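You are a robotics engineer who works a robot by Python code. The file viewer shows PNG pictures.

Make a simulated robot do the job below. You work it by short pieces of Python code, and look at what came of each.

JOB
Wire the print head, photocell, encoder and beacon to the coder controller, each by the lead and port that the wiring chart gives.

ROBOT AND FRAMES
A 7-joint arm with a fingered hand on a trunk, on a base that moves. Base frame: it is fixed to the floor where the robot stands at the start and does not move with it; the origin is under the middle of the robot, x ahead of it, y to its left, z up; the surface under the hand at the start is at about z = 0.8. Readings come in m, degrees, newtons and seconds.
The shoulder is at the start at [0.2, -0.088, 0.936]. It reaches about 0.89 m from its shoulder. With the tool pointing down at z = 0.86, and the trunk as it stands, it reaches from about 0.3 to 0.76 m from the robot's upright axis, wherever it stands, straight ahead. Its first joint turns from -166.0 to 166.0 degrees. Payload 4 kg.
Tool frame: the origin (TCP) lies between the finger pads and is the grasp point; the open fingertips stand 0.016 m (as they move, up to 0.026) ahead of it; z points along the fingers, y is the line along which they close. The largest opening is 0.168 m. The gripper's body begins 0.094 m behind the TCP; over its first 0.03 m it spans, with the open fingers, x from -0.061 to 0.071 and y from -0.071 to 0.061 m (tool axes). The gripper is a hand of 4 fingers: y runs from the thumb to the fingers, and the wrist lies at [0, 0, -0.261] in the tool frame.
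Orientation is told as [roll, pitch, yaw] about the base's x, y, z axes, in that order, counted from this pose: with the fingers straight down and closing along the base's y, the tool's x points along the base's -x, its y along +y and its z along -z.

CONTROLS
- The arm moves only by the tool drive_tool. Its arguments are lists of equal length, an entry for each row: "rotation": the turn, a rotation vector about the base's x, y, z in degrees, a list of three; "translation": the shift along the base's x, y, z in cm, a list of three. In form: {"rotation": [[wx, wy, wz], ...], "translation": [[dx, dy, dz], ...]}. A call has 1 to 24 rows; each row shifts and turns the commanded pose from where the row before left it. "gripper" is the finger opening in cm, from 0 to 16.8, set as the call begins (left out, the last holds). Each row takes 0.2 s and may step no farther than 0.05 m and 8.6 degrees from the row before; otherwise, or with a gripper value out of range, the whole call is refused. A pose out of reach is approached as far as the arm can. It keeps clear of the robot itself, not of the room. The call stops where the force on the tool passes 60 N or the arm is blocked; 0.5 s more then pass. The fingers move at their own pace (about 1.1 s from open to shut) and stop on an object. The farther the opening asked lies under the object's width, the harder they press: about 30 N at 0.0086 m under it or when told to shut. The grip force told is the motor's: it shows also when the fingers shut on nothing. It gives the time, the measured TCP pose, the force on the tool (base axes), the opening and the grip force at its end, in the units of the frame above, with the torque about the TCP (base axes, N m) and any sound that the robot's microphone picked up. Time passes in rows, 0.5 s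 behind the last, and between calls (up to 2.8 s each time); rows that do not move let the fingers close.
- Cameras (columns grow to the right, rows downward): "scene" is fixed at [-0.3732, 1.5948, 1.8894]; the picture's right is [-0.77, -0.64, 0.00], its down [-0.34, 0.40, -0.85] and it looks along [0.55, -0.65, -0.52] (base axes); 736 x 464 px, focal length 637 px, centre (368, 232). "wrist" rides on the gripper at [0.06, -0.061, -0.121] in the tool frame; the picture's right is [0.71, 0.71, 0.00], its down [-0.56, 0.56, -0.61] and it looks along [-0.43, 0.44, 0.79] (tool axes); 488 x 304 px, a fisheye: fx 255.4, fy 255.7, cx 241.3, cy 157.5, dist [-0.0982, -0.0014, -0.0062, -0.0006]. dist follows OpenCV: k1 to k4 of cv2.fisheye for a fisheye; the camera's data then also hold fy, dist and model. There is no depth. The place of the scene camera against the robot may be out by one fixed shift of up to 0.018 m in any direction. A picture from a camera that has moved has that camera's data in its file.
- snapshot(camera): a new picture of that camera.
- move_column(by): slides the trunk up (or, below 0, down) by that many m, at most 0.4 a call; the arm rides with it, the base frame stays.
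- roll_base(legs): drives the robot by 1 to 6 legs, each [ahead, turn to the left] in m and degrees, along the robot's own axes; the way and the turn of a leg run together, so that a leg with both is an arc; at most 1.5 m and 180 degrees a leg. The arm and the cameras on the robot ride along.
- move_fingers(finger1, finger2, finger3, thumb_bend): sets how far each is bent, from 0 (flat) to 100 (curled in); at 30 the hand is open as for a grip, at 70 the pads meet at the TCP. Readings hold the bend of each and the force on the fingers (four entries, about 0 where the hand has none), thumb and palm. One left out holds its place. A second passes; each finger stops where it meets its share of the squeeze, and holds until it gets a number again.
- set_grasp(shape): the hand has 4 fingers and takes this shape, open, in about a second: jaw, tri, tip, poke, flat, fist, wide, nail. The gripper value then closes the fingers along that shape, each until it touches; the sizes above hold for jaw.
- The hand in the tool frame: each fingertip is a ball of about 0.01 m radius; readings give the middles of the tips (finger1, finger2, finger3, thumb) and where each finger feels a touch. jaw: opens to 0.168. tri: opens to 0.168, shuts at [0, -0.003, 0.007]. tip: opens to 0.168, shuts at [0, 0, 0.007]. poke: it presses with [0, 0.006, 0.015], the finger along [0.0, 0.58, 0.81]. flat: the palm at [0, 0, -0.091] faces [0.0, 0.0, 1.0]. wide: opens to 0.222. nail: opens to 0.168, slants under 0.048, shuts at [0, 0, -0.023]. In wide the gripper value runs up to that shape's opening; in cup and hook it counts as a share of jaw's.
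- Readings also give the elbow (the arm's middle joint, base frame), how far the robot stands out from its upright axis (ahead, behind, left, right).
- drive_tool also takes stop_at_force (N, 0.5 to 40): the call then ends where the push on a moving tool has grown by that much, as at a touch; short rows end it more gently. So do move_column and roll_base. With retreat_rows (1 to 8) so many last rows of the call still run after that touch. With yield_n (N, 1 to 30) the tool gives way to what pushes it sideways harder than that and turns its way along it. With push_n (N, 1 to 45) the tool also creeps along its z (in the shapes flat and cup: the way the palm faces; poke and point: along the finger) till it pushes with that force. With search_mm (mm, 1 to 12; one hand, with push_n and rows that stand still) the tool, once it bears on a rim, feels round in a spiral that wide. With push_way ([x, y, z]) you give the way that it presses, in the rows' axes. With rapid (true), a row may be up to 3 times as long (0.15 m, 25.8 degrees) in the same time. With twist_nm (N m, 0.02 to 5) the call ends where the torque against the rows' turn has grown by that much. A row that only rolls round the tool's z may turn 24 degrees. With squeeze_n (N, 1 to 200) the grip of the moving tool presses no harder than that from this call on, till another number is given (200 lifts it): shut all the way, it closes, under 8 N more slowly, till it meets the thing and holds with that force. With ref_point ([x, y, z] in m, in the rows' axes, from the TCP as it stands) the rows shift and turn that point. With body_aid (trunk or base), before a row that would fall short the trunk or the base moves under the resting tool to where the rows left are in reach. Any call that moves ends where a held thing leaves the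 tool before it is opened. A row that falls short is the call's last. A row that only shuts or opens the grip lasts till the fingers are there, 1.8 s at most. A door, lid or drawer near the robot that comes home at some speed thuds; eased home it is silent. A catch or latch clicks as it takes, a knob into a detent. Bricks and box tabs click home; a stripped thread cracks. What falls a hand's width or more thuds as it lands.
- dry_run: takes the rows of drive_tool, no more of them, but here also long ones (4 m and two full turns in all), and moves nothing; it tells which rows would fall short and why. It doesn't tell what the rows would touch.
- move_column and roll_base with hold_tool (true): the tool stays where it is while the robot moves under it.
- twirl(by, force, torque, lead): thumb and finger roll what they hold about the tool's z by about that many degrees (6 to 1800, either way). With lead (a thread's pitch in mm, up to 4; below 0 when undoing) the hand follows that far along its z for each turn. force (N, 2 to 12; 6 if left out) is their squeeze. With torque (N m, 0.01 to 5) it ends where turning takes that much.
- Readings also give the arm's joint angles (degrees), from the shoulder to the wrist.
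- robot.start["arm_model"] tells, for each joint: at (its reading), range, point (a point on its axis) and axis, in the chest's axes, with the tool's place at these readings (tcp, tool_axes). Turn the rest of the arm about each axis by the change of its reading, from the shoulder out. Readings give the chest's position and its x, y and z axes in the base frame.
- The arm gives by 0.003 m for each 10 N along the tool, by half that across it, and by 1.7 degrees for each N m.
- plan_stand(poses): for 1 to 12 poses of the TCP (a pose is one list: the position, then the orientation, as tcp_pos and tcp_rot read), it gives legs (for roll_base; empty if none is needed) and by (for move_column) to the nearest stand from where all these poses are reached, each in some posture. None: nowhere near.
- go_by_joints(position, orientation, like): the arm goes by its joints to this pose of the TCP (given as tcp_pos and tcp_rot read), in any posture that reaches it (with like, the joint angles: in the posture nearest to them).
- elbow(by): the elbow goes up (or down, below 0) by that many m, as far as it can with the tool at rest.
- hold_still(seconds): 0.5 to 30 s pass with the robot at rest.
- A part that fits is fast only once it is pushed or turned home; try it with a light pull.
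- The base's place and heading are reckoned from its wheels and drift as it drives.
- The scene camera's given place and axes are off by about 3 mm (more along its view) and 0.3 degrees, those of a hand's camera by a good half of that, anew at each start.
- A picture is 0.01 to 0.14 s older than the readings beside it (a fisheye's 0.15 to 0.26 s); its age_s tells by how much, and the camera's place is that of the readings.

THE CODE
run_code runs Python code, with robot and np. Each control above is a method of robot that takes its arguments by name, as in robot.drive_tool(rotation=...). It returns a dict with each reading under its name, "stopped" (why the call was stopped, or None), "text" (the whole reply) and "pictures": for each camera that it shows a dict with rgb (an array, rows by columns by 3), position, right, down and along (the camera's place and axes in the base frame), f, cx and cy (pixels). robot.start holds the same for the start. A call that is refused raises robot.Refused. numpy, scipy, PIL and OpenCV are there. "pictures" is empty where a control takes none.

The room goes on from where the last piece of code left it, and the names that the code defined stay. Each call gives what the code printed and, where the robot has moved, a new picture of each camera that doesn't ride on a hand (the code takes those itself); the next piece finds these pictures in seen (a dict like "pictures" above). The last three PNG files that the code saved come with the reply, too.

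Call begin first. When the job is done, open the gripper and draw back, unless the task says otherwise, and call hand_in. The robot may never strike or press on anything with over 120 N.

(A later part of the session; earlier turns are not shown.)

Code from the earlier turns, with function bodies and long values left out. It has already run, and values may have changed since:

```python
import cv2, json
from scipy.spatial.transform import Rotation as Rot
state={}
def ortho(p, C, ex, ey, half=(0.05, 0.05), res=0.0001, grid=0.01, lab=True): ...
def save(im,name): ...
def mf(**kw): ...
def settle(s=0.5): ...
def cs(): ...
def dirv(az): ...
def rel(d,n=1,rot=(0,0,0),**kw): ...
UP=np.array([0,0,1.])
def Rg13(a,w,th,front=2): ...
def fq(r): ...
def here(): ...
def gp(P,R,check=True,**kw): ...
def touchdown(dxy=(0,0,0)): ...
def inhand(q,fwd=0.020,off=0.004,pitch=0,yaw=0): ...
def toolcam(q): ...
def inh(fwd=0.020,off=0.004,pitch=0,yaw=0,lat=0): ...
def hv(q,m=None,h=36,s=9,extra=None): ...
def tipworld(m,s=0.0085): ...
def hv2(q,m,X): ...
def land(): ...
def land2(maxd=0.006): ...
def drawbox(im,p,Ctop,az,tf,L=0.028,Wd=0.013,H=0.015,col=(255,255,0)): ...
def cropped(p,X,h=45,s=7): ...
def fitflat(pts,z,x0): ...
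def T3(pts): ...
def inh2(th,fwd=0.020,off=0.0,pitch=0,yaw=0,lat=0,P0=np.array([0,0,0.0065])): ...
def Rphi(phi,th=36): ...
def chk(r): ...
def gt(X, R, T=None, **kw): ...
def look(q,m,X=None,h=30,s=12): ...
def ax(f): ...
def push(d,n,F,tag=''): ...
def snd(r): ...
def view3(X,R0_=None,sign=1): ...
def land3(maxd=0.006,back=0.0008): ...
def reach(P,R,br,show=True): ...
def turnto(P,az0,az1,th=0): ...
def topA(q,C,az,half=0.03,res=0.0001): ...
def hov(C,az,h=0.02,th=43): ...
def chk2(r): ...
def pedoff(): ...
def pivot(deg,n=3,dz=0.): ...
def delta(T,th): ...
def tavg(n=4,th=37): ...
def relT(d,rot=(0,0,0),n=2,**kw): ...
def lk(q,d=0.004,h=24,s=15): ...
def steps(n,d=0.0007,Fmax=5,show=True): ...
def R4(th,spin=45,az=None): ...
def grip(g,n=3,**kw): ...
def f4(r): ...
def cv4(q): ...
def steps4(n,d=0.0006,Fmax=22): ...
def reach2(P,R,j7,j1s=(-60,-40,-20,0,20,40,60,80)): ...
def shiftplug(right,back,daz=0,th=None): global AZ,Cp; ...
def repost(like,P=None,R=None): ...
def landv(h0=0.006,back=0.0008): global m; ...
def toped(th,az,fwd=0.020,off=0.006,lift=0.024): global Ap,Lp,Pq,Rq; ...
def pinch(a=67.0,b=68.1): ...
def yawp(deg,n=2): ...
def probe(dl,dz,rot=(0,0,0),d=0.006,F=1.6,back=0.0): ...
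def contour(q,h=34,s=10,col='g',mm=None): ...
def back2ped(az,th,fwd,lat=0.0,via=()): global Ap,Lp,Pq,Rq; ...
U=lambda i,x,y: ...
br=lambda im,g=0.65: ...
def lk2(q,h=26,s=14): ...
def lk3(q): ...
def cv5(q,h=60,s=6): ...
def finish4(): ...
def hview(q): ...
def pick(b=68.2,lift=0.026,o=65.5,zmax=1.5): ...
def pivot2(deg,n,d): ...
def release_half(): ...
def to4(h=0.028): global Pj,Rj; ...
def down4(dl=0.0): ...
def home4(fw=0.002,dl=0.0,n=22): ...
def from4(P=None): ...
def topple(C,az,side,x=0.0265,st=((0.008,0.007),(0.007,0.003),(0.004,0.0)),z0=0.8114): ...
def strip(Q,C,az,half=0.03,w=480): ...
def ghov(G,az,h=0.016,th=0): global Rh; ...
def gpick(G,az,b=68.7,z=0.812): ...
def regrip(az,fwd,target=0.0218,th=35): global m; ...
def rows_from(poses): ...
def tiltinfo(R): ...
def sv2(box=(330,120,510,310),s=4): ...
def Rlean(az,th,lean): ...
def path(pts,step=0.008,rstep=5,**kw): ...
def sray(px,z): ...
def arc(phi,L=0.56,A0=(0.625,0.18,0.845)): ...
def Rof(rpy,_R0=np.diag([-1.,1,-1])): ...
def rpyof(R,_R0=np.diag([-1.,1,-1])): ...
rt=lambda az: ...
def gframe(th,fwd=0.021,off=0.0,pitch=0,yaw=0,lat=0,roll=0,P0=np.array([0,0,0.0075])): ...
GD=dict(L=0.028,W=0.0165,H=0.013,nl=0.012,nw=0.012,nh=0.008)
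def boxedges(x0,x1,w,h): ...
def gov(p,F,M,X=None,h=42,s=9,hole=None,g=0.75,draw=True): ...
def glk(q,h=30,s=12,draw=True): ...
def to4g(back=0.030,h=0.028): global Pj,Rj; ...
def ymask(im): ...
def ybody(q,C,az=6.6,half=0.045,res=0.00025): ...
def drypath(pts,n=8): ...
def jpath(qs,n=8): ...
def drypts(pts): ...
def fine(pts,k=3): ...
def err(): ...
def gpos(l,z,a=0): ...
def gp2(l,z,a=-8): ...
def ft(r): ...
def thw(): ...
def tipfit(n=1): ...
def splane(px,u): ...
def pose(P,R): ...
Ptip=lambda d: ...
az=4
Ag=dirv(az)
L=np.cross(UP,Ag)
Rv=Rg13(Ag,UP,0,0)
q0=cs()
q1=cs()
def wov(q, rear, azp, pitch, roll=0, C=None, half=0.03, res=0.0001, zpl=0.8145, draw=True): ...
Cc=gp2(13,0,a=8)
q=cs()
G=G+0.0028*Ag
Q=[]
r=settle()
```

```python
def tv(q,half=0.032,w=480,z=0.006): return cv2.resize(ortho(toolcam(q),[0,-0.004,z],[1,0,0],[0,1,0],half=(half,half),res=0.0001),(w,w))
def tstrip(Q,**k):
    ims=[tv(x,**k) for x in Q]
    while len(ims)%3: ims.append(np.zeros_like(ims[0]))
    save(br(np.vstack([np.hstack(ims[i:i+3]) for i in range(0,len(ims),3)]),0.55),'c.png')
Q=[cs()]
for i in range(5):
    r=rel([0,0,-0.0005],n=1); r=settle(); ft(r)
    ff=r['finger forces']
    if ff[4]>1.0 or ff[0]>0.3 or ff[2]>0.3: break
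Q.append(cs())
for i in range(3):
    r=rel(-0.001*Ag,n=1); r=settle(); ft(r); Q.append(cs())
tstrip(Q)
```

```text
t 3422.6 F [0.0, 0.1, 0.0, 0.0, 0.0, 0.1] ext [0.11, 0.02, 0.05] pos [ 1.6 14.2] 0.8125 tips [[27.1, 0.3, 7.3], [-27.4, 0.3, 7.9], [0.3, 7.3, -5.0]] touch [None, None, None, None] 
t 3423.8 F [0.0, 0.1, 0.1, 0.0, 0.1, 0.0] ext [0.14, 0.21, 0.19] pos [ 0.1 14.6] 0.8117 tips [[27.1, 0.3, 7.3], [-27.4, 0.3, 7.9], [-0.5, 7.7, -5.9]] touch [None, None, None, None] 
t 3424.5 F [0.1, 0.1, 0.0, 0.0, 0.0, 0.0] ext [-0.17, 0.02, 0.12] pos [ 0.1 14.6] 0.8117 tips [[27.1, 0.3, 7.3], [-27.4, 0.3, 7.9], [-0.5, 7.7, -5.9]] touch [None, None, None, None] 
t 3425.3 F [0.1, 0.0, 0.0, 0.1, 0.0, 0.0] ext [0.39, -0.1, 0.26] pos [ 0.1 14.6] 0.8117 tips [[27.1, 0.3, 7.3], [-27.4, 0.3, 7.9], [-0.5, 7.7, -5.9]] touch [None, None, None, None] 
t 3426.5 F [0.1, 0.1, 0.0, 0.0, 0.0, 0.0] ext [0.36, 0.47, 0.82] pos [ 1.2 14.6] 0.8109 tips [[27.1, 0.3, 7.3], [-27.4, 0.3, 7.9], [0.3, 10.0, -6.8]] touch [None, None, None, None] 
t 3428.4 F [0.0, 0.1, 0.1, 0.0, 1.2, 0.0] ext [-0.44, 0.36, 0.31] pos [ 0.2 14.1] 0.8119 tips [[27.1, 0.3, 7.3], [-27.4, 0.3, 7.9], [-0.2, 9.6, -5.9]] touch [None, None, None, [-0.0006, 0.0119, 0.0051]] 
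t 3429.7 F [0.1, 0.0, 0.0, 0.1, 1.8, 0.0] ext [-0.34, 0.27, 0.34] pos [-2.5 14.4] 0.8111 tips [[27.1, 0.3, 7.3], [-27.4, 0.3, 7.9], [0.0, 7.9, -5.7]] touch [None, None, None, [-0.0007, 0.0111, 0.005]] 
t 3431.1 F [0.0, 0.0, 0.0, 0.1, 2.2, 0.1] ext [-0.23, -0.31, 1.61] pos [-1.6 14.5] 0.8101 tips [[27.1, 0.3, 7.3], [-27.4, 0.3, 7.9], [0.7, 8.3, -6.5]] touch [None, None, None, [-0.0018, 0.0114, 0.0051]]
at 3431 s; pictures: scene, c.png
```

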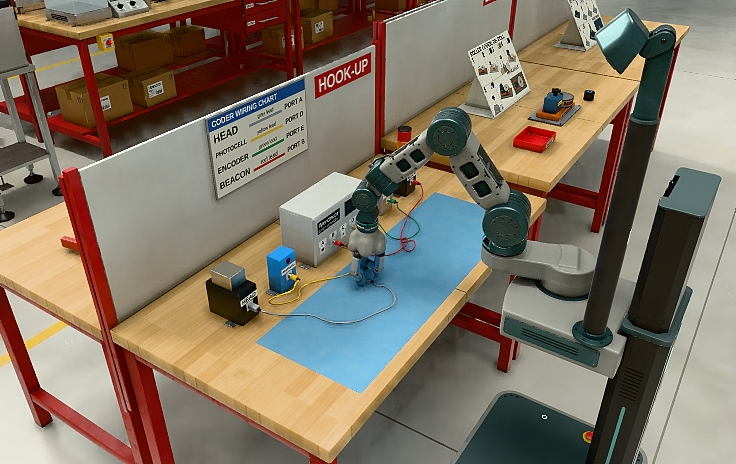

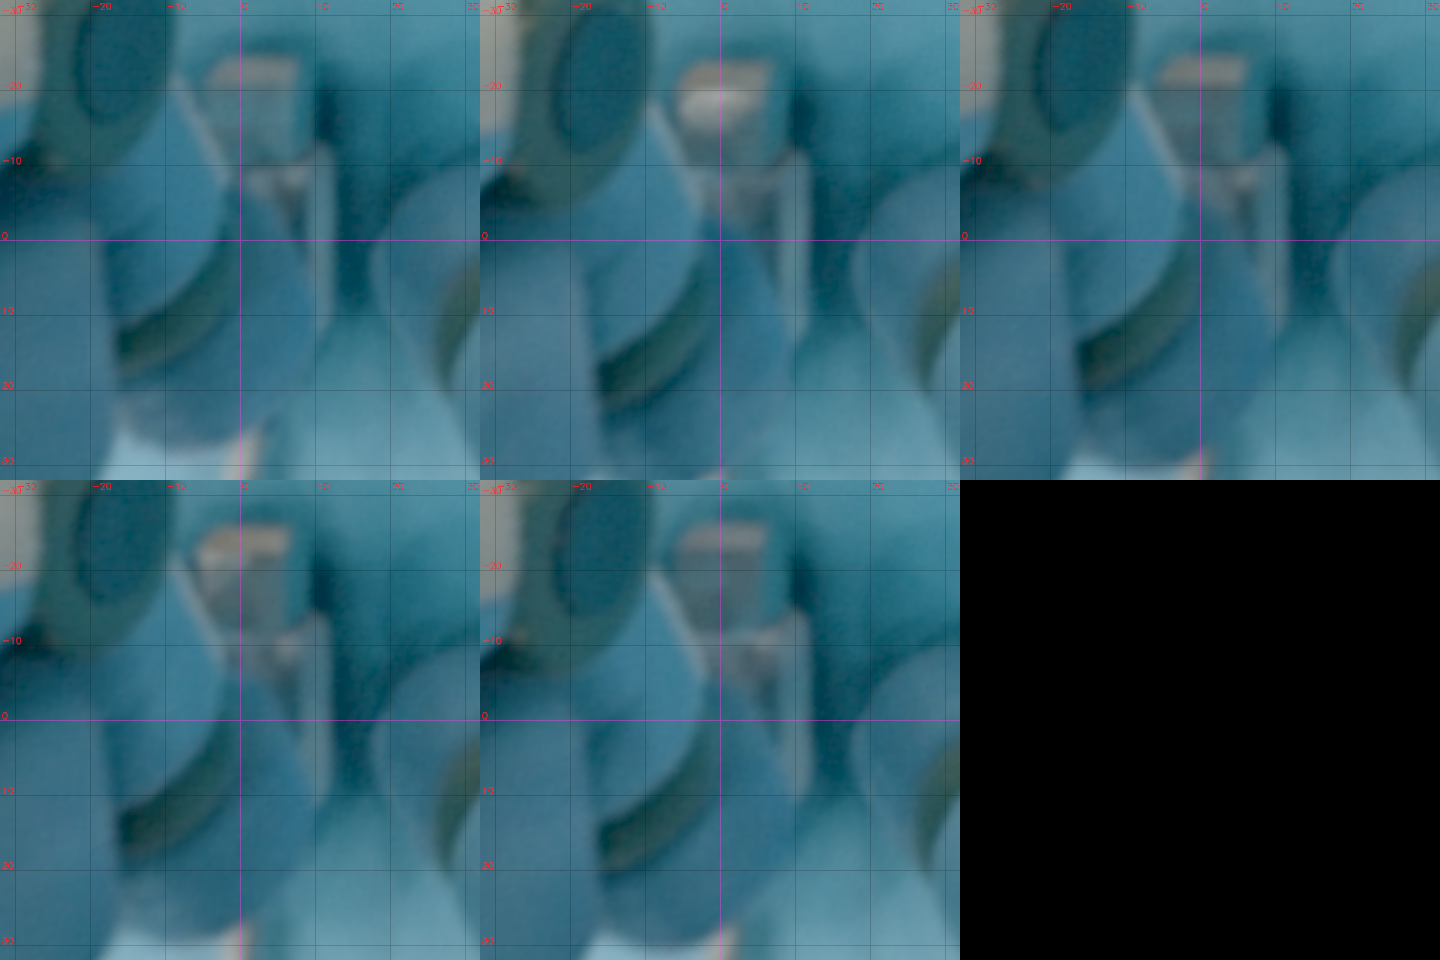

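```python
Q=[Q[-1]]
for i in range(4):
    r=rel(-0.001*Ag,n=1); r=settle(); ft(r); Q.append(cs())
tstrip(Q)
```

```text
t 3432.5 F [0.0, 0.0, 0.0, 0.1, 1.2, 0.0] ext [-0.66, -0.22, 1.09] pos [-3.1 14.5] 0.8104 tips [[27.1, 0.3, 7.3], [-27.4, 0.3, 7.9], [-0.4, 9.1, -6.3]] touch [None, None, None, [-0.0063, 0.0117, 0.0049]] 
t 3433.8 F [0.0, 0.0, 0.0, 0.0, 0.0, 0.0] ext [0.07, 0.24, 0.58] pos [-4.1 14.8] 0.8112 tips [[27.1, 0.3, 7.3], [-27.4, 0.3, 7.9], [0.6, 9.5, -6.2]] touch [None, None, None, None] 
t 3435.6 F [0.0, 0.0, 0.1, 0.0, 0.0, 0.0] ext [-0.07, 0.52, 0.23] pos [-5.5 13.4] 0.8111 tips [[27.1, 0.3, 7.3], [-27.4, 0.3, 7.9], [0.6, 9.5, -6.2]] touch [None, None, None, None] 
t 3437.2 F [0.1, 0.1, 0.0, 0.0, 0.1, 0.0] ext [-0.19, 0.17, 0.57] pos [-7.8 13.6] 0.8114 tips [[27.1, 0.3, 7.3], [-27.4, 0.3, 7.9], [0.2, 7.5, -6.0]] touch [None, None, None, None]
at 3437 s; pictures: scene, c.png
```

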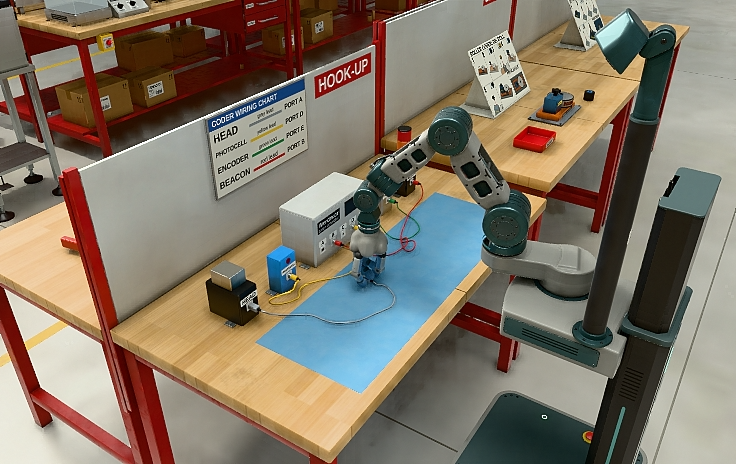

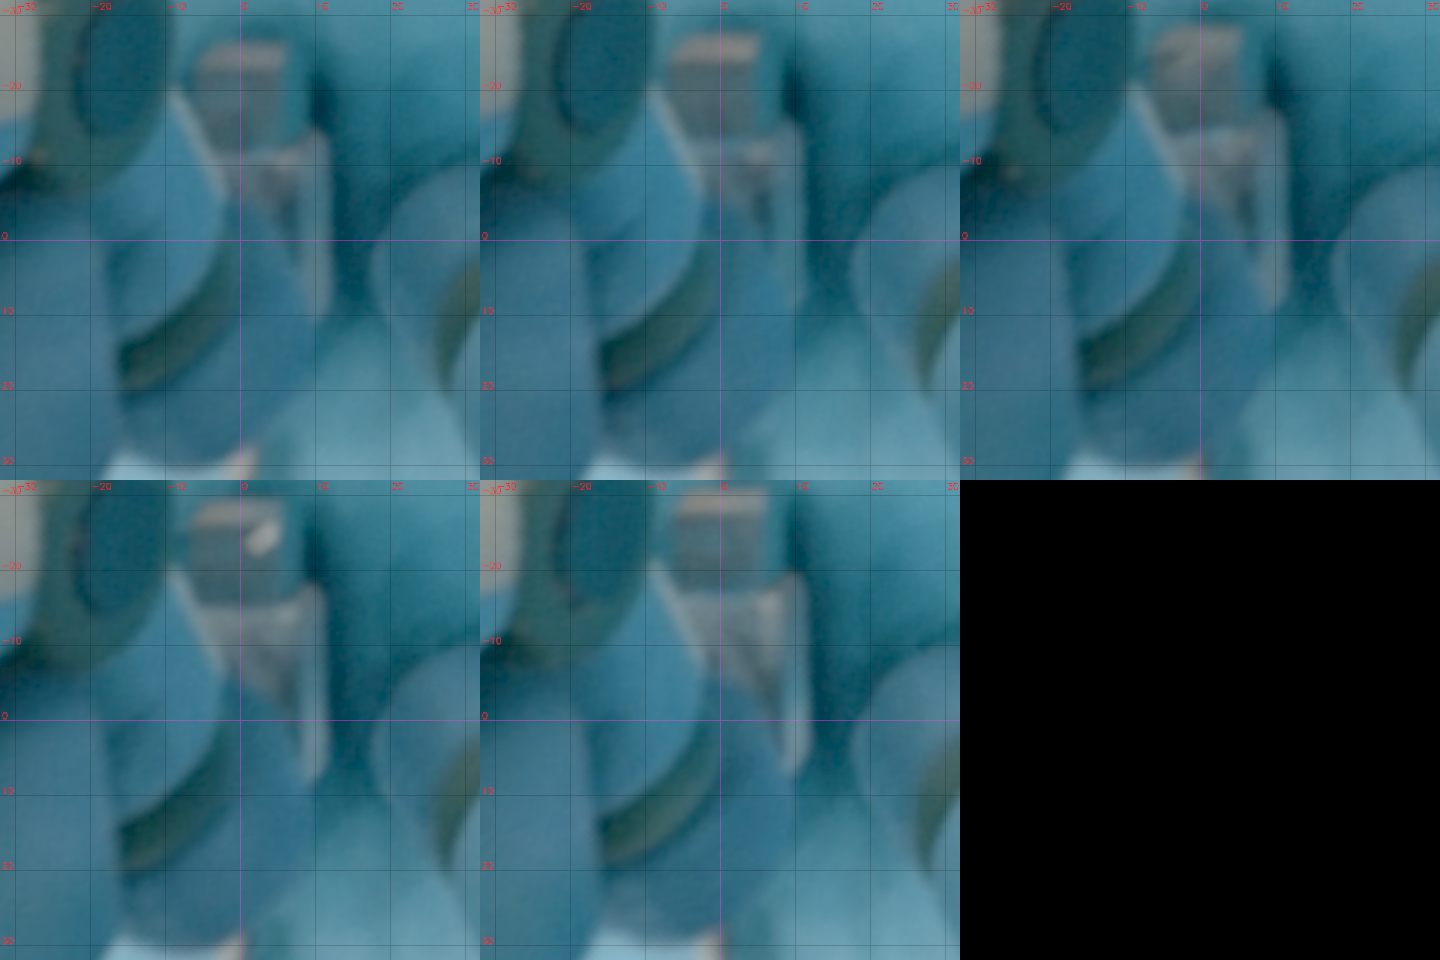

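```python
r=rel([0,0,0.003],n=2); r=mf(finger1=53,finger3=53); r=rel([0,0,0.024],n=4)
r=mf(thumb_bend=100); settle(1.0); r=mf(finger1=64.5,finger3=64.5)
gp(gp2(0,0.832,a=0),Rv,step=0.005); settle(); q=cs()
save(br(topA(q,gp2(0,0.817,a=0),az,0.035)),'c.png')
```

```text
at 3445 s; pictures: scene, c.png
```

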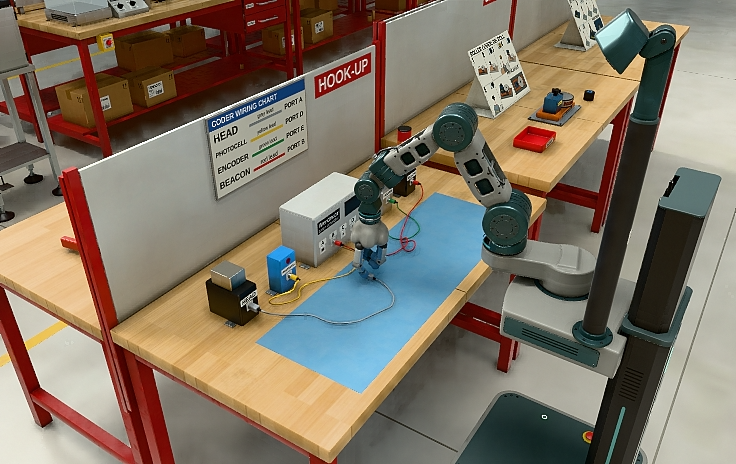

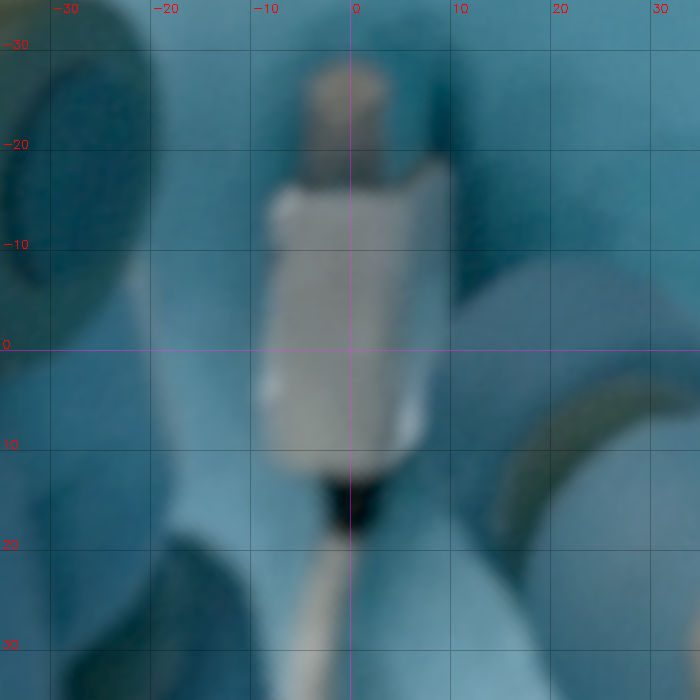

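```python
G=G+0.0017*Ag+0.0017*L; az=2; Ag=dirv(az); L=np.cross(UP,Ag); Rv=Rg13(Ag,UP,0,0)
gp(gp2(0,0.8158,a=0),Rv,step=0.004); r=settle(); ft(r)
r=mf(finger1=67.2,finger3=67.2); fq(r); r=mf(finger1=68.4,finger3=68.4); fq(r); r=settle(); ft(r); Q=[cs()]
for i in range(10):
    r=rel([0,0,-0.0006],n=1); r=settle(); ft(r)
    if i%3==2: Q.append(cs())
    if r['mean force'][2]>9: break
tstrip(Q)
```

```text
t 3446.5 F [0.0, 0.0, 0.0, 0.0, 0.0, 0.1] ext [-0.39, 0.07, 0.0] pos [0.2 1.6] 0.8157 tips [[22.4, 0.0, 6.9], [-23.0, -0.7, 6.8], [0.1, 20.9, -21.9]] touch [None, None, None, None] 
t=3447.3 f1=(15.6,7.6) f3=(-16.5,6.7) F=0.2,0.3 oth=0.0,0.0 grip=0.3 ext=[-0.4, -0.9, -0.5] touch=None,None 
t=3448.3 f1=(14.1,7.4) f3=(-13.9,7.0) F=4.9,4.9 oth=0.0,0.1 grip=5.0 ext=[-0.9, 0.6, 0.5] touch=[0.0065, 0.0001, 0.007],[-0.0074, 0.0002, 0.0072] 
t 3448.8 F [5.2, 0.1, 5.3, 0.1, 0.0, 0.0] ext [-0.06, 0.18, -0.47] pos [0.3 1.5] 0.8156 tips [[14.1, 0.0, 7.4], [-15.0, 0.2, 6.8], [0.1, 20.9, -21.9]] touch [[0.0067, -0.0001, 0.0066], None, [-0.0073, 0.0005, 0.0073], None] 
t 3449.6 F [5.2, 0.0, 5.2, 0.0, 0.1, 0.0] ext [0.3, 0.27, 0.11] pos [0.3 1.5] 0.8157 tips [[14.1, 0.0, 7.4], [-15.0, 0.2, 6.8], [0.1, 20.9, -21.9]] touch [[0.0075, 0.0002, 0.007], None, [-0.0073, -0.0009, 0.0071], None] 
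t 3450.5 F [5.5, 0.1, 5.3, 0.0, 0.1, 0.0] ext [-0.28, -0.36, 0.87] pos [ 1. -0.] 0.8126 tips [[14.1, 0.0, 7.4], [-13.9, -0.6, 7.0], [0.1, 20.9, -21.9]] touch [[0.0073, 0.0002, 0.007], None, [-0.0075, -0.0005, 0.0071], None] 
t 3451.2 F [5.4, 0.0, 5.6, 0.0, 0.1, 0.0] ext [0.35, 0.08, 1.38] pos [ 1. -0.] 0.8126 tips [[14.1, 0.0, 7.4], [-13.9, -0.6, 7.0], [0.1, 20.9, -21.9]] touch [[0.0069, 0.0003, 0.0071], None, [-0.0068, -0.0004, 0.0062], None] 
t 3452.1 F [6.0, 0.0, 5.7, 0.1, 0.0, 0.1] ext [-0.28, -0.61, 2.57] pos [ 0.9 -0. ] 0.8123 tips [[14.1, 0.0, 7.4], [-13.9, -0.6, 7.0], [0.1, 20.9, -21.9]] touch [[0.0077, -0.0001, 0.0063], None, [-0.0067, -0.0002, 0.0067], None] 
t 3453.0 F [1.6, 0.1, 1.8, 0.0, 0.1, 0.0] ext [0.11, -0.03, 3.8] pos [1.3 1.5] 0.8121 tips [[14.4, 0.1, 7.8], [-15.0, -0.6, 8.4], [0.1, 20.9, -21.9]] touch [[0.0067, 0.0, 0.0075], None, [-0.0072, -0.0002, 0.008], None] 
t 3454.2 F [3.3, 0.0, 3.4, 0.0, 0.0, 0.1] ext [-0.06, 0.32, -0.05] pos [1.4 1.3] 0.8121 tips [[14.2, 0.1, 7.2], [-15.2, -0.2, 7.0], [0.1, 20.9, -21.9]] touch [[0.0047, -0.0001, 0.0065], None, [-0.0084, -0.0006, 0.0072], None] 
t 3455.1 F [3.7, 0.0, 3.7, 0.0, 0.0, 0.0] ext [0.12, 0.36, 0.71] pos [ 1.8 -0.5] 0.8107 tips [[14.2, 0.1, 7.2], [-15.2, -0.2, 7.0], [0.1, 20.9, -21.9]] touch [[0.006, -0.0008, 0.007], None, [-0.0085, -0.0003, 0.0065], None] 
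t 3455.9 F [3.4, 0.0, 3.7, 0.0, 0.1, 0.0] ext [-0.09, 0.34, 0.71] pos [ 1.8 -0.5] 0.8107 tips [[14.2, 0.1, 7.2], [-15.2, -0.2, 7.0], [0.1, 20.9, -21.9]] touch [[0.0067, -0.0004, 0.0062], None, [-0.0084, -0.0002, 0.0066], None] 
t 3457.1 F [4.4, 0.1, 5.5, 0.0, 0.0, 0.0] ext [-0.23, 1.31, 4.07] pos [ 1.1 -0.2] 0.811 tips [[15.2, -0.4, 6.9], [-14.0, -0.1, 7.3], [0.1, 20.9, -21.9]] touch [[0.0101, 0.0, 0.0103], None, [-0.008, 0.0001, 0.0101], None] 
t 3457.8 F [4.4, 0.1, 5.6, 0.0, 0.1, 0.1] ext [0.07, 1.14, 3.79] pos [ 1.1 -0.3] 0.811 tips [[14.8, -0.6, 7.1], [-14.0, -0.1, 7.3], [0.1, 20.9, -21.9]] touch [[0.0097, 0.0001, 0.0101], None, [-0.0077, 0.0006, 0.0105], None]
at 3458 s; pictures: scene, c.png
```

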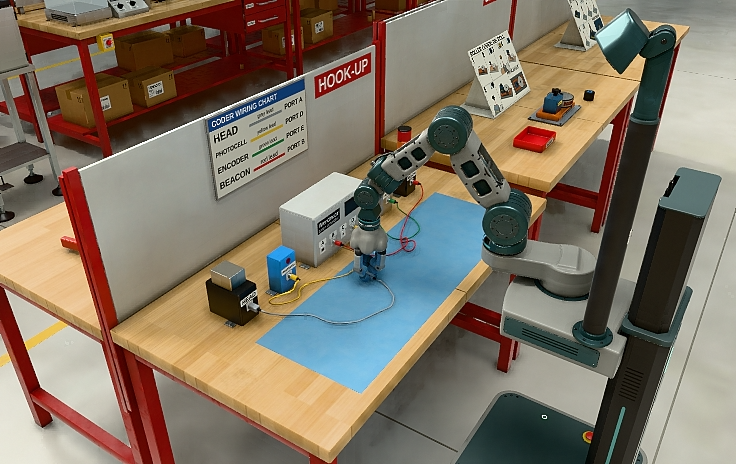

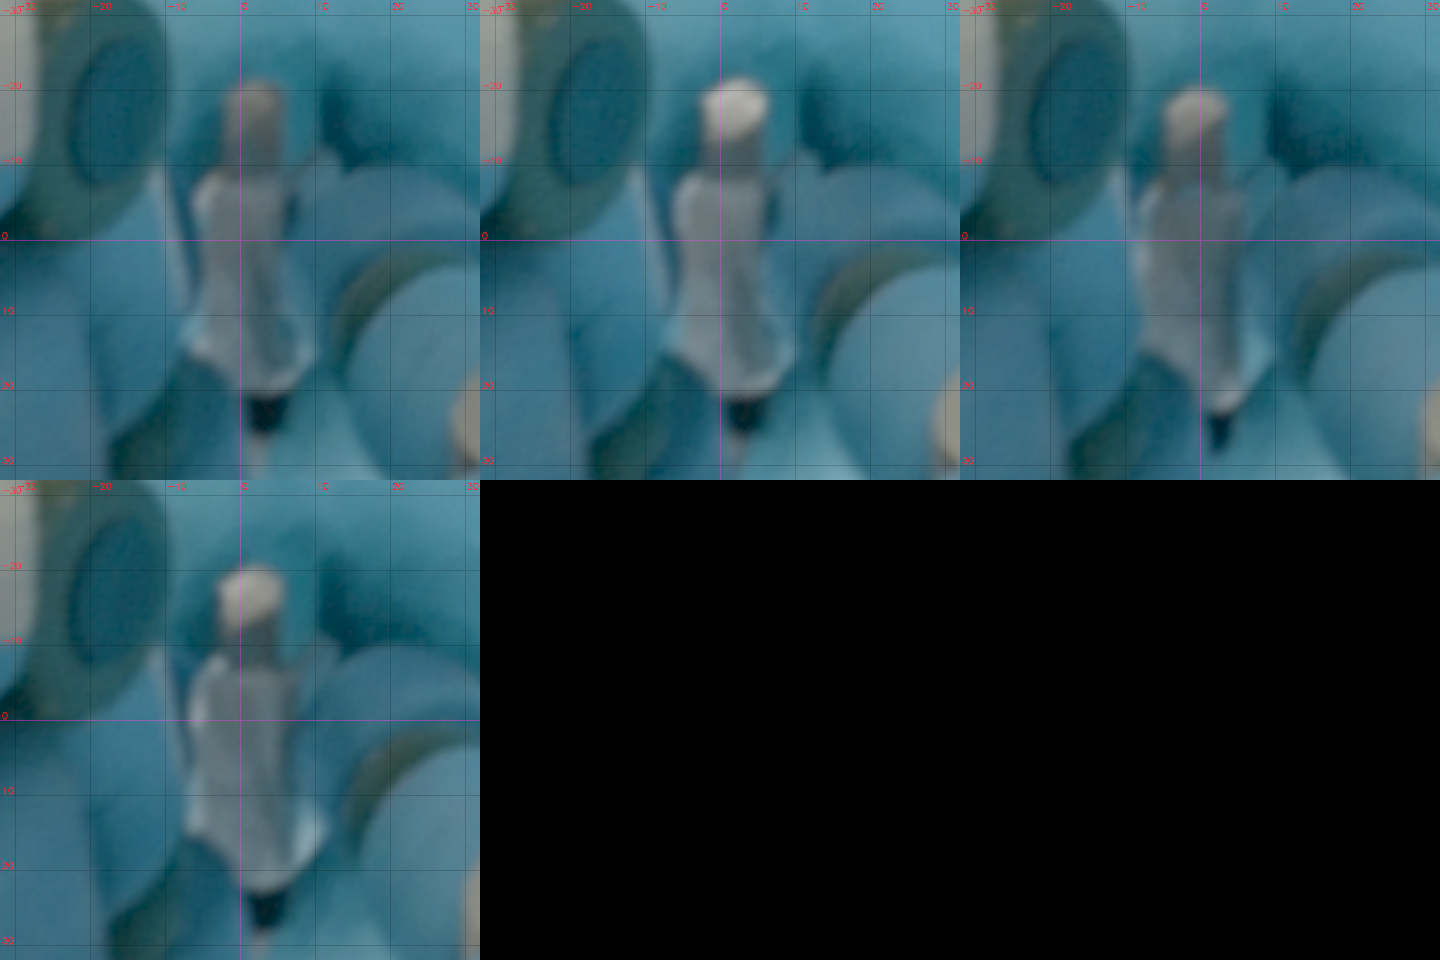

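```python
print(state['r']['text'])
r=rel([0,0,0.004],n=2); fq(r)
r=rel([0,0,0],n=2,squeeze_n=200); fq(r)
r=settle(); fq(r)
r=mf(finger1=68.9,finger3=68.9); fq(r); r=settle(); fq(r); print(r['bend'])
r=mf(finger1=69.4,finger3=69.4); fq(r); r=settle(); fq(r); print(r['bend'])
```

```text
t: 3457.8
tcp_pos: [0.5774, 0.4529, 0.8185]
tcp_rot: [-0.3, -0.3, 92.3]
force: [-0.8, 2.0, 3.1]
mean force: [0.07, 1.14, 3.79]
moment: [0.01, 0.0, -0.02]
gripper_width: 0.0241
grip_force: 5.4
shape: fingers
bend: [67.0, 100.0, 68.0, 99.0]
finger forces: [4.4, 0.1, 5.6, 0.0, 0.1, 0.1]
fingertips: [[0.0148, -0.0006, 0.0071], [0.0011, -0.0189, -0.0552], [-0.014, -0.0001, 0.0073], [0.0001, 0.0209, -0.0219]]
touch: [[0.0097, 0.0001, 0.0101], -, [-0.0077, 0.0006, 0.0105], -]
joint angles: [-14.9, -0.6, 29.4, 113.0, -0.1, 37.4, -159.8]
elbow: [0.3891, 0.3761, 1.2846]
trunk travel left (down, up): [-0.557, 0.033]
robot x, y, heading: [0.0253, 0.2434, 6.8]
stands out: [0.649, 0.255, 0.267, 0.267]
chest position: [0.0271, 0.2458, 1.0734]
chest axes: [[0.9928, 0.1195, 0.0002], [-0.1195, 0.9928, -0.0002], [-0.0002, 0.0001, 1.0]]
t=3458.5 f1=(15.9,7.0) f3=(-13.3,7.4) F=3.4,3.4 oth=0.0,0.1 grip=2.8 ext=[-0.2, -1.4, 0.2] touch=[0.0079, 0.0004, 0.0068],[-0.0058, -0.0001, 0.0073] 
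t=3459.0 f1=(15.9,7.0) f3=(-13.3,7.4) F=3.2,3.3 oth=0.1,0.0 grip=3.6 ext=[0.9, 0.4, 1.0] touch=[0.008, 0.0004, 0.0077],[-0.0061, 0.0, 0.0075] 
t=3459.5 f1=(15.9,7.0) f3=(-13.3,7.4) F=3.4,3.3 oth=0.0,0.0 grip=3.4 ext=[-0.9, 0.5, 0.8] touch=[0.008, -0.0004, 0.008],[-0.0063, -0.0003, 0.0069] 
t=3460.4 f1=(11.6,6.6) f3=(-17.1,6.7) F=4.3,4.3 oth=0.1,0.1 grip=4.8 ext=[0.1, 0.1, 0.5] touch=[0.005, -0.0002, 0.0071],[-0.0095, -0.0002, 0.0072] 
t=3460.9 f1=(12.8,6.8) f3=(-17.1,6.7) F=4.3,4.3 oth=0.1,0.1 grip=3.7 ext=[0.0, 0.3, -0.7] touch=[0.0048, -0.0004, 0.007],[-0.0088, -0.0002, 0.0071] 
[68.0, 100.0, 67.0, 99.0]
t=3462.2 f1=(14.0,7.0) f3=(-15.7,7.9) F=3.1,3.0 oth=0.0,0.0 grip=2.9 ext=[-0.6, -0.1, 0.8] touch=[0.0063, -0.0004, 0.0063],[-0.0089, -0.0002, 0.0065] 
t=3462.8 f1=(13.7,8.3) f3=(-15.1,6.8) F=6.9,6.9 oth=0.0,0.0 grip=6.7 ext=[0.3, 0.2, -0.9] touch=[0.0064, 0.0001, 0.0074],[-0.0075, -0.0011, 0.0075] 
[68.0, 100.0, 67.0, 99.0]
at 3463 s; pictures: scene
```

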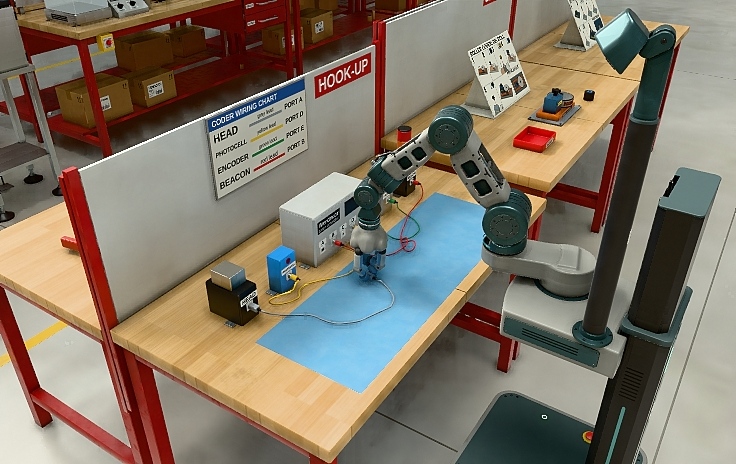

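```python
for i in range(8):
    r=settle(); fq(r)
tstrip([cs()])
```

```text
t=3463.3 f1=(13.7,8.3) f3=(-15.1,6.8) F=6.9,6.9 oth=0.1,0.0 grip=6.4 ext=[-0.1, 0.5, 0.0] touch=[0.0053, -0.0001, 0.0073],[-0.0076, 0.0002, 0.0076] 
t=3463.8 f1=(13.7,8.3) f3=(-15.1,6.8) F=6.9,7.0 oth=0.0,0.1 grip=6.7 ext=[-0.3, -0.1, -0.3] touch=[0.0054, 0.0002, 0.0068],[-0.0081, 0.0003, 0.0072] 
t=3464.3 f1=(13.7,8.3) f3=(-15.1,6.8) F=6.8,6.9 oth=0.0,0.0 grip=6.6 ext=[0.6, 0.4, 0.8] touch=[0.0063, 0.0007, 0.0074],[-0.008, -0.0004, 0.0073] 
t=3464.8 f1=(13.7,8.3) f3=(-15.1,6.8) F=6.9,6.9 oth=0.0,0.0 grip=6.3 ext=[0.5, 0.6, 0.4] touch=[0.0058, -0.0001, 0.0069],[-0.0077, -0.0002, 0.0072] 
t=3465.3 f1=(13.7,8.3) f3=(-15.1,6.8) F=6.9,6.8 oth=0.1,0.0 grip=6.8 ext=[0.1, -0.3, 0.6] touch=[0.0058, 0.0003, 0.007],[-0.008, 0.0003, 0.0068] 
t=3465.8 f1=(13.7,8.3) f3=(-15.1,6.8) F=6.9,6.9 oth=0.1,0.0 grip=7.1 ext=[-0.3, -0.1, -0.8] touch=[0.0066, 0.0006, 0.0072],[-0.0069, 0.0, 0.0065] 
t=3466.3 f1=(13.7,8.3) f3=(-15.1,6.8) F=6.9,6.8 oth=0.0,0.0 grip=6.4 ext=[0.1, -0.7, 0.3] touch=[0.0061, 0.0003, 0.0067],[-0.0085, 0.0, 0.0067] 
t=3466.8 f1=(13.7,8.3) f3=(-15.1,6.8) F=6.9,6.9 oth=0.0,0.1 grip=6.9 ext=[0.2, 0.2, -0.1] touch=[0.0062, 0.0006, 0.0069],[-0.0086, 0.0009, 0.0062]
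at 3467 s; pictures: scene, c.png
```

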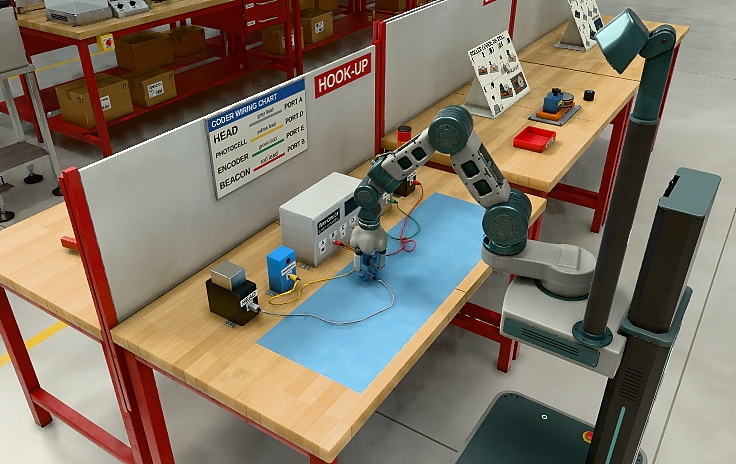

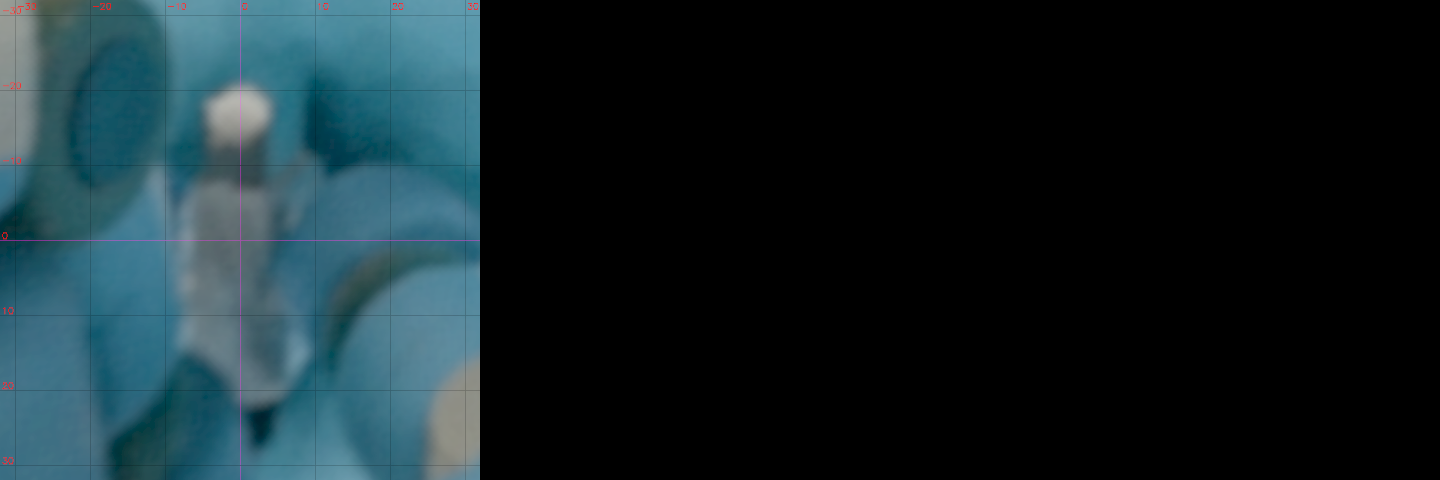

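```python
r=rel([0,0,-0.004],n=5,stop_at_force=1.3); ft(r)
r=mf(finger1=65,finger3=65); fq(r)
gp(gp2(0.5,0.8155,a=1),Rv,step=0.003); r=settle(); ft(r)
r=mf(finger1=67.2,finger3=67.2); fq(r); r=mf(finger1=68.5,finger3=68.5); fq(r); r=settle(); ft(r); Q=[cs()]
for i in range(9):
    r=rel([0,0,-0.0006],n=1); r=settle(); ft(r)
    if i%3==2: Q.append(cs())
    if r['mean force'][2]>9: break
tstrip(Q)
```

```text
t 3468.3 F [7.6, 0.0, 10.5, 0.1, 0.0, 0.1] ext [0.1, 1.0, 4.7] pos [1.  1.3] 0.8109 tips [[14.2, -0.2, 8.2], [-14.2, 0.1, 9.4], [0.1, 20.9, -21.9]] touch [[0.0077, 0.0001, 0.0078], None, [-0.0087, -0.0002, 0.0124], None] stopped in row 5: the force on the tool changed by as much as was asked; the commanded pose now lies on the row's line, as far along as the tool got
t=3469.6 f1=(18.6,6.9) f3=(-14.3,9.9) F=0.0,4.1 oth=0.0,0.0 grip=2.3 ext=[-0.4, 0.9, 3.4] touch=None,[-0.0154, 0.0014, 0.022] 
t 3471.0 F [0.0, 0.0, 0.0, 0.0, 0.1, 0.0] ext [-0.22, -0.11, 0.11] pos [ 1.5 -0.9] 0.8155 tips [[18.9, 0.4, 6.6], [-19.8, -0.1, 6.5], [0.1, 20.9, -21.9]] touch [None, None, None, None] 
t=3471.8 f1=(15.9,7.2) f3=(-17.1,6.8) F=0.2,0.1 oth=0.1,0.0 grip=0.8 ext=[0.3, 0.2, 0.3] touch=None,None 
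t=3473.0 f1=(13.5,6.7) f3=(-14.4,6.7) F=4.7,4.7 oth=0.1,0.0 grip=4.9 ext=[-0.1, 0.5, -0.7] touch=[0.0069, 0.0006, 0.0072],[-0.0063, -0.0003, 0.0051] 
t 3473.5 F [4.6, 0.1, 4.7, 0.0, 0.1, 0.0] ext [-0.01, -0.05, -0.63] pos [ 1.5 -0.8] 0.8154 tips [[14.2, 0.2, 7.4], [-14.4, -0.5, 6.7], [0.1, 20.9, -21.9]] touch [[0.007, -0.0003, 0.0076], None, [-0.0072, -0.0001, 0.0063], None] 
t 3474.3 F [4.7, 0.0, 4.7, 0.1, 0.0, 0.0] ext [0.35, -0.27, -0.07] pos [ 1.5 -0.8] 0.8154 tips [[14.2, 0.2, 7.4], [-14.4, -0.5, 6.7], [0.1, 20.9, -21.9]] touch [[0.0068, -0.0001, 0.007], None, [-0.007, 0.0002, 0.005], None] 
t 3475.4 F [4.6, 0.0, 4.7, 0.1, 0.0, 0.0] ext [-0.09, 0.17, -0.13] pos [2.1 0.2] 0.8142 tips [[14.2, 0.2, 7.4], [-14.4, -0.5, 6.7], [0.1, 20.9, -21.9]] touch [[0.0065, -0.0003, 0.0066], None, [-0.0071, 0.0006, 0.0062], None] 
t 3476.2 F [5.1, 0.0, 5.0, 0.0, 0.0, 0.1] ext [0.14, -0.36, 0.55] pos [2.1 0.3] 0.8139 tips [[15.6, 0.1, 6.6], [-14.4, -0.5, 6.7], [0.1, 20.9, -21.9]] touch [[0.0074, 0.0, 0.0069], None, [-0.007, -0.0003, 0.0056], None] 
t 3477.2 F [5.4, 0.1, 5.3, 0.0, 0.1, 0.0] ext [0.07, -0.43, 2.45] pos [ 0.1 -0.4] 0.8143 tips [[15.6, 0.1, 6.6], [-14.4, -0.5, 6.7], [0.1, 20.9, -21.9]] touch [[0.0063, 0.0, 0.0065], None, [-0.007, 0.0, 0.0061], None] 
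t 3478.0 F [5.6, 0.0, 5.4, 0.0, 0.0, 0.0] ext [0.02, -0.1, 2.87] pos [ 0.1 -0.4] 0.8142 tips [[15.6, 0.1, 6.6], [-14.4, -0.5, 6.7], [0.1, 20.9, -21.9]] touch [[0.0076, -0.0003, 0.006], None, [-0.0078, -0.0003, 0.0053], None] 
t 3479.0 F [6.1, 0.1, 5.8, 0.1, 0.0, 0.0] ext [0.05, -0.04, 5.19] pos [ 0.1 -0.3] 0.8138 tips [[15.6, 0.1, 6.6], [-14.4, -0.5, 6.7], [0.1, 20.9, -21.9]] touch [[0.0069, 0.0, 0.006], None, [-0.0076, -0.0003, 0.0061], None] 
t 3479.8 F [6.2, 0.0, 5.8, 0.0, 0.0, 0.0] ext [-0.24, -0.04, 5.33] pos [ 0.4 -1.4] 0.8126 tips [[15.6, 0.1, 6.6], [-14.4, -0.5, 6.7], [0.1, 20.9, -21.9]] touch [[0.0077, 0.0004, 0.0052], None, [-0.0071, -0.0005, 0.0057], None] 
t 3481.0 F [6.7, 0.0, 4.1, 0.1, 0.0, 0.1] ext [0.05, -0.81, 4.84] pos [ 0.8 -1.3] 0.8121 tips [[13.6, -0.2, 8.0], [-13.6, 0.8, 8.5], [0.1, 20.9, -21.9]] touch [[0.0092, 0.0001, 0.0121], None, [-0.0079, -0.0004, 0.0091], None] 
t 3482.1 F [4.2, 0.1, 2.6, 0.0, 0.1, 0.1] ext [-0.07, 0.35, 1.51] pos [1.5 0.1] 0.8089 tips [[15.4, 0.1, 6.0], [-14.5, 0.2, 6.8], [0.1, 20.9, -21.9]] touch [[0.0112, 0.0004, 0.0104], None, [-0.0064, -0.0003, 0.0063], None]
at 3482 s; pictures: scene, c.png
```

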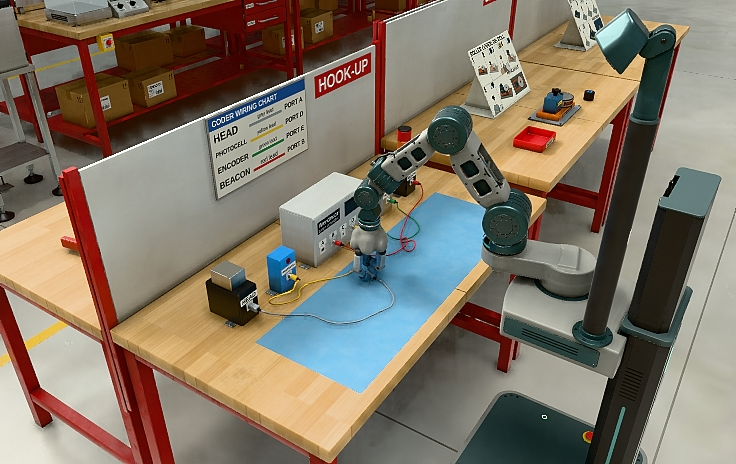

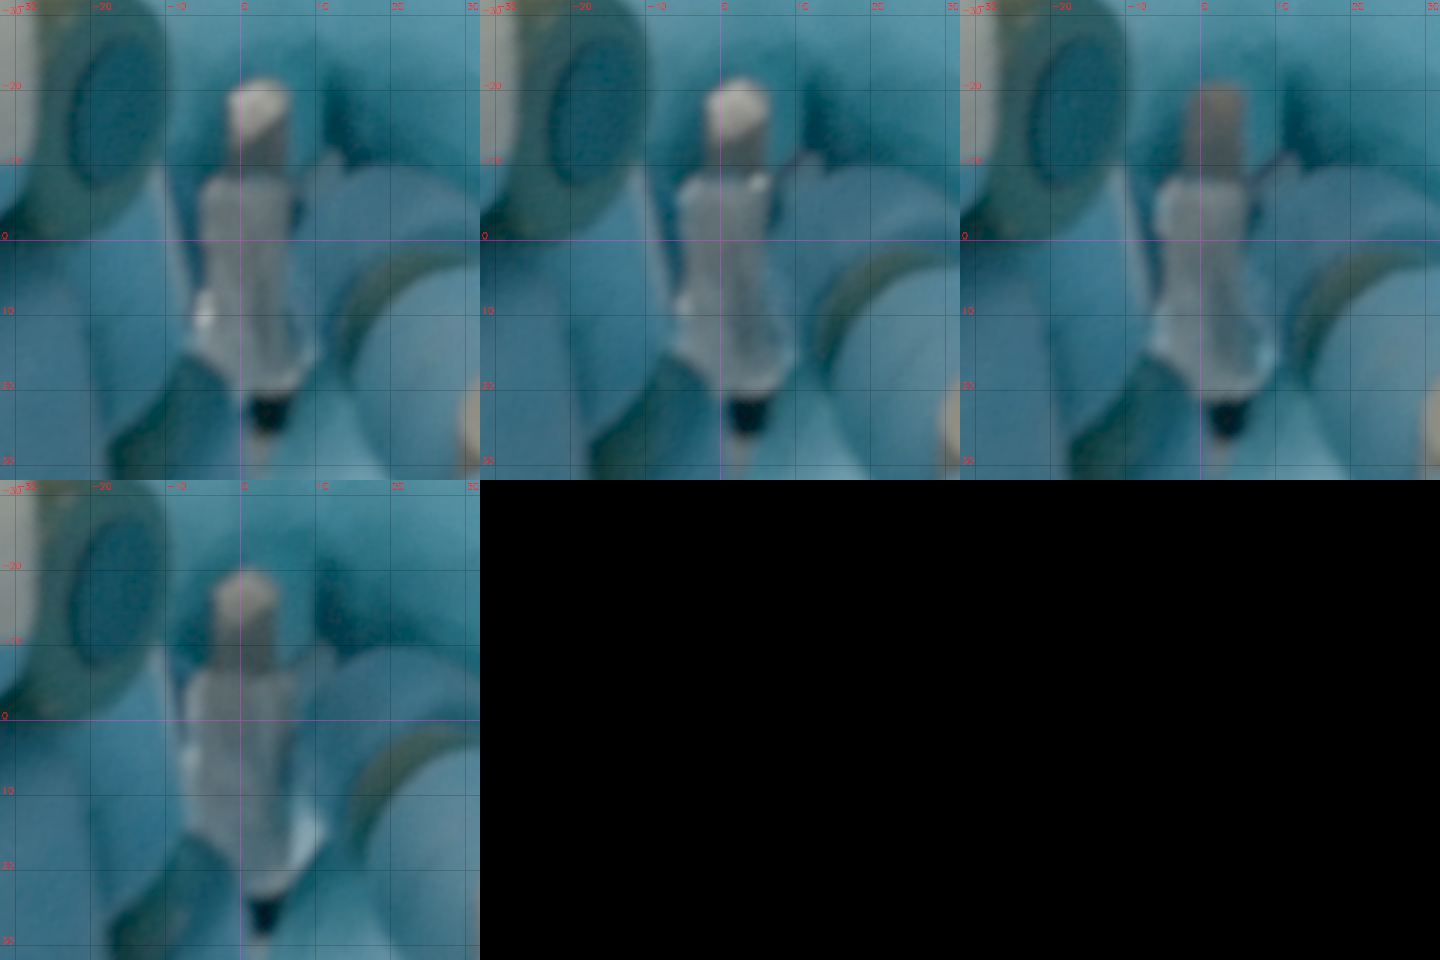

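```python
r=rel([0,0,0.0008],n=1); r=mf(finger1=65,finger3=65); fq(r)
gp(gp2(0,0.8145,a=1),Rv,step=0.003); r=settle(); ft(r)
r=mf(finger1=67.2,finger3=67.2); fq(r); r=mf(finger1=69,finger3=69); fq(r); r=settle(); ft(r); Q=[cs()]
for i in range(7):
    r=rel([0,0,-0.0005],n=1); r=settle(); ft(r)
    if r['mean force'][2]>3: break
for i in range(7):
    r=rel(-0.0007*Ag,n=1); r=settle(1.0); F=np.array(r['mean force']); print(i,round(F@Ag,2),round(F[2],2),round(F@Ag/max(F[2],0.1),2),r['finger forces'][0],np.round((here()-G)@Ag*1000,1))
Q.append(cs()); tstrip(Q)
```

```text
t=3484.1 f1=(15.4,6.8) f3=(-15.0,7.5) F=3.3,4.0 oth=0.0,0.0 grip=3.4 ext=[0.8, 0.3, 1.2] touch=[0.0079, 0.0001, 0.0089],[-0.0096, -0.0004, 0.0106] 
!! stopped: stopped in row 2: the held thing left the tool; the commanded pose is now the measured one err 0.0016
t 3485.7 F [0.0, 0.1, 0.0, 0.0, 0.0, 0.1] ext [0.1, 0.08, -0.24] pos [ 1.  -0.1] 0.8129 tips [[20.4, 0.5, 6.6], [-19.9, 0.1, 6.8], [0.1, 20.9, -21.9]] touch [None, None, None, None] 
t=3486.9 f1=(15.4,6.6) f3=(-15.9,7.1) F=0.7,0.5 oth=0.0,0.0 grip=0.9 ext=[0.7, -0.1, -0.4] touch=[0.0069, 0.0002, 0.0081],[-0.0069, 0.0, 0.006] 
t=3487.9 f1=(15.0,9.7) f3=(-12.7,8.7) F=7.4,7.5 oth=0.0,0.0 grip=8.5 ext=[-0.3, -0.2, 1.6] touch=[0.0085, -0.0002, 0.0086],[-0.0063, 0.0003, 0.0092] 
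t 3488.4 F [7.5, 0.0, 7.3, 0.0, 0.0, 0.1] ext [0.17, -0.16, 1.83] pos [ 1.5 -0.5] 0.8129 tips [[15.0, 0.1, 9.7], [-12.7, 0.6, 8.7], [0.1, 20.9, -21.9]] touch [[0.0078, -0.0001, 0.0096], None, [-0.0059, -0.0002, 0.0085], None] 
t 3489.3 F [7.8, 0.0, 7.5, 0.0, 0.1, 0.0] ext [0.45, 0.0, 2.87] pos [ 1.5 -0.4] 0.8127 tips [[15.0, 0.1, 9.7], [-13.3, -0.2, 8.1], [0.1, 20.9, -21.9]] touch [[0.0074, 0.0004, 0.009], None, [-0.0062, 0.0002, 0.008], None] 
t 3490.1 F [7.8, 0.0, 7.6, 0.0, 0.0, 0.0] ext [0.23, -0.63, 2.49] pos [ 1.5 -0.4] 0.8127 tips [[15.0, 0.1, 9.7], [-13.3, -0.2, 8.1], [0.1, 20.9, -21.9]] touch [[0.0081, 0.0002, 0.0092], None, [-0.0062, 0.0003, 0.008], None] 
t 3491.0 F [8.4, 0.1, 8.1, 0.0, 0.1, 0.1] ext [-0.17, -0.55, 4.68] pos [1.8 0.5] 0.8124 tips [[15.0, 0.1, 9.7], [-13.3, -0.2, 8.1], [0.1, 20.9, -21.9]] touch [[0.0083, 0.0002, 0.0087], None, [-0.0059, -0.0005, 0.008], None] 
0 2.07 5.03 0.41 8.5 1.4
1 1.49 3.31 0.45 8.0 0.6
2 2.53 5.02 0.5 8.4 0.4
3 1.63 3.73 0.44 7.8 -0.9
4 1.18 3.49 0.34 7.8 -0.9
5 1.72 3.07 0.56 7.9 -1.4
6 1.34 3.31 0.4 7.9 -2.9
at 3501 s; pictures: scene, c.png
```

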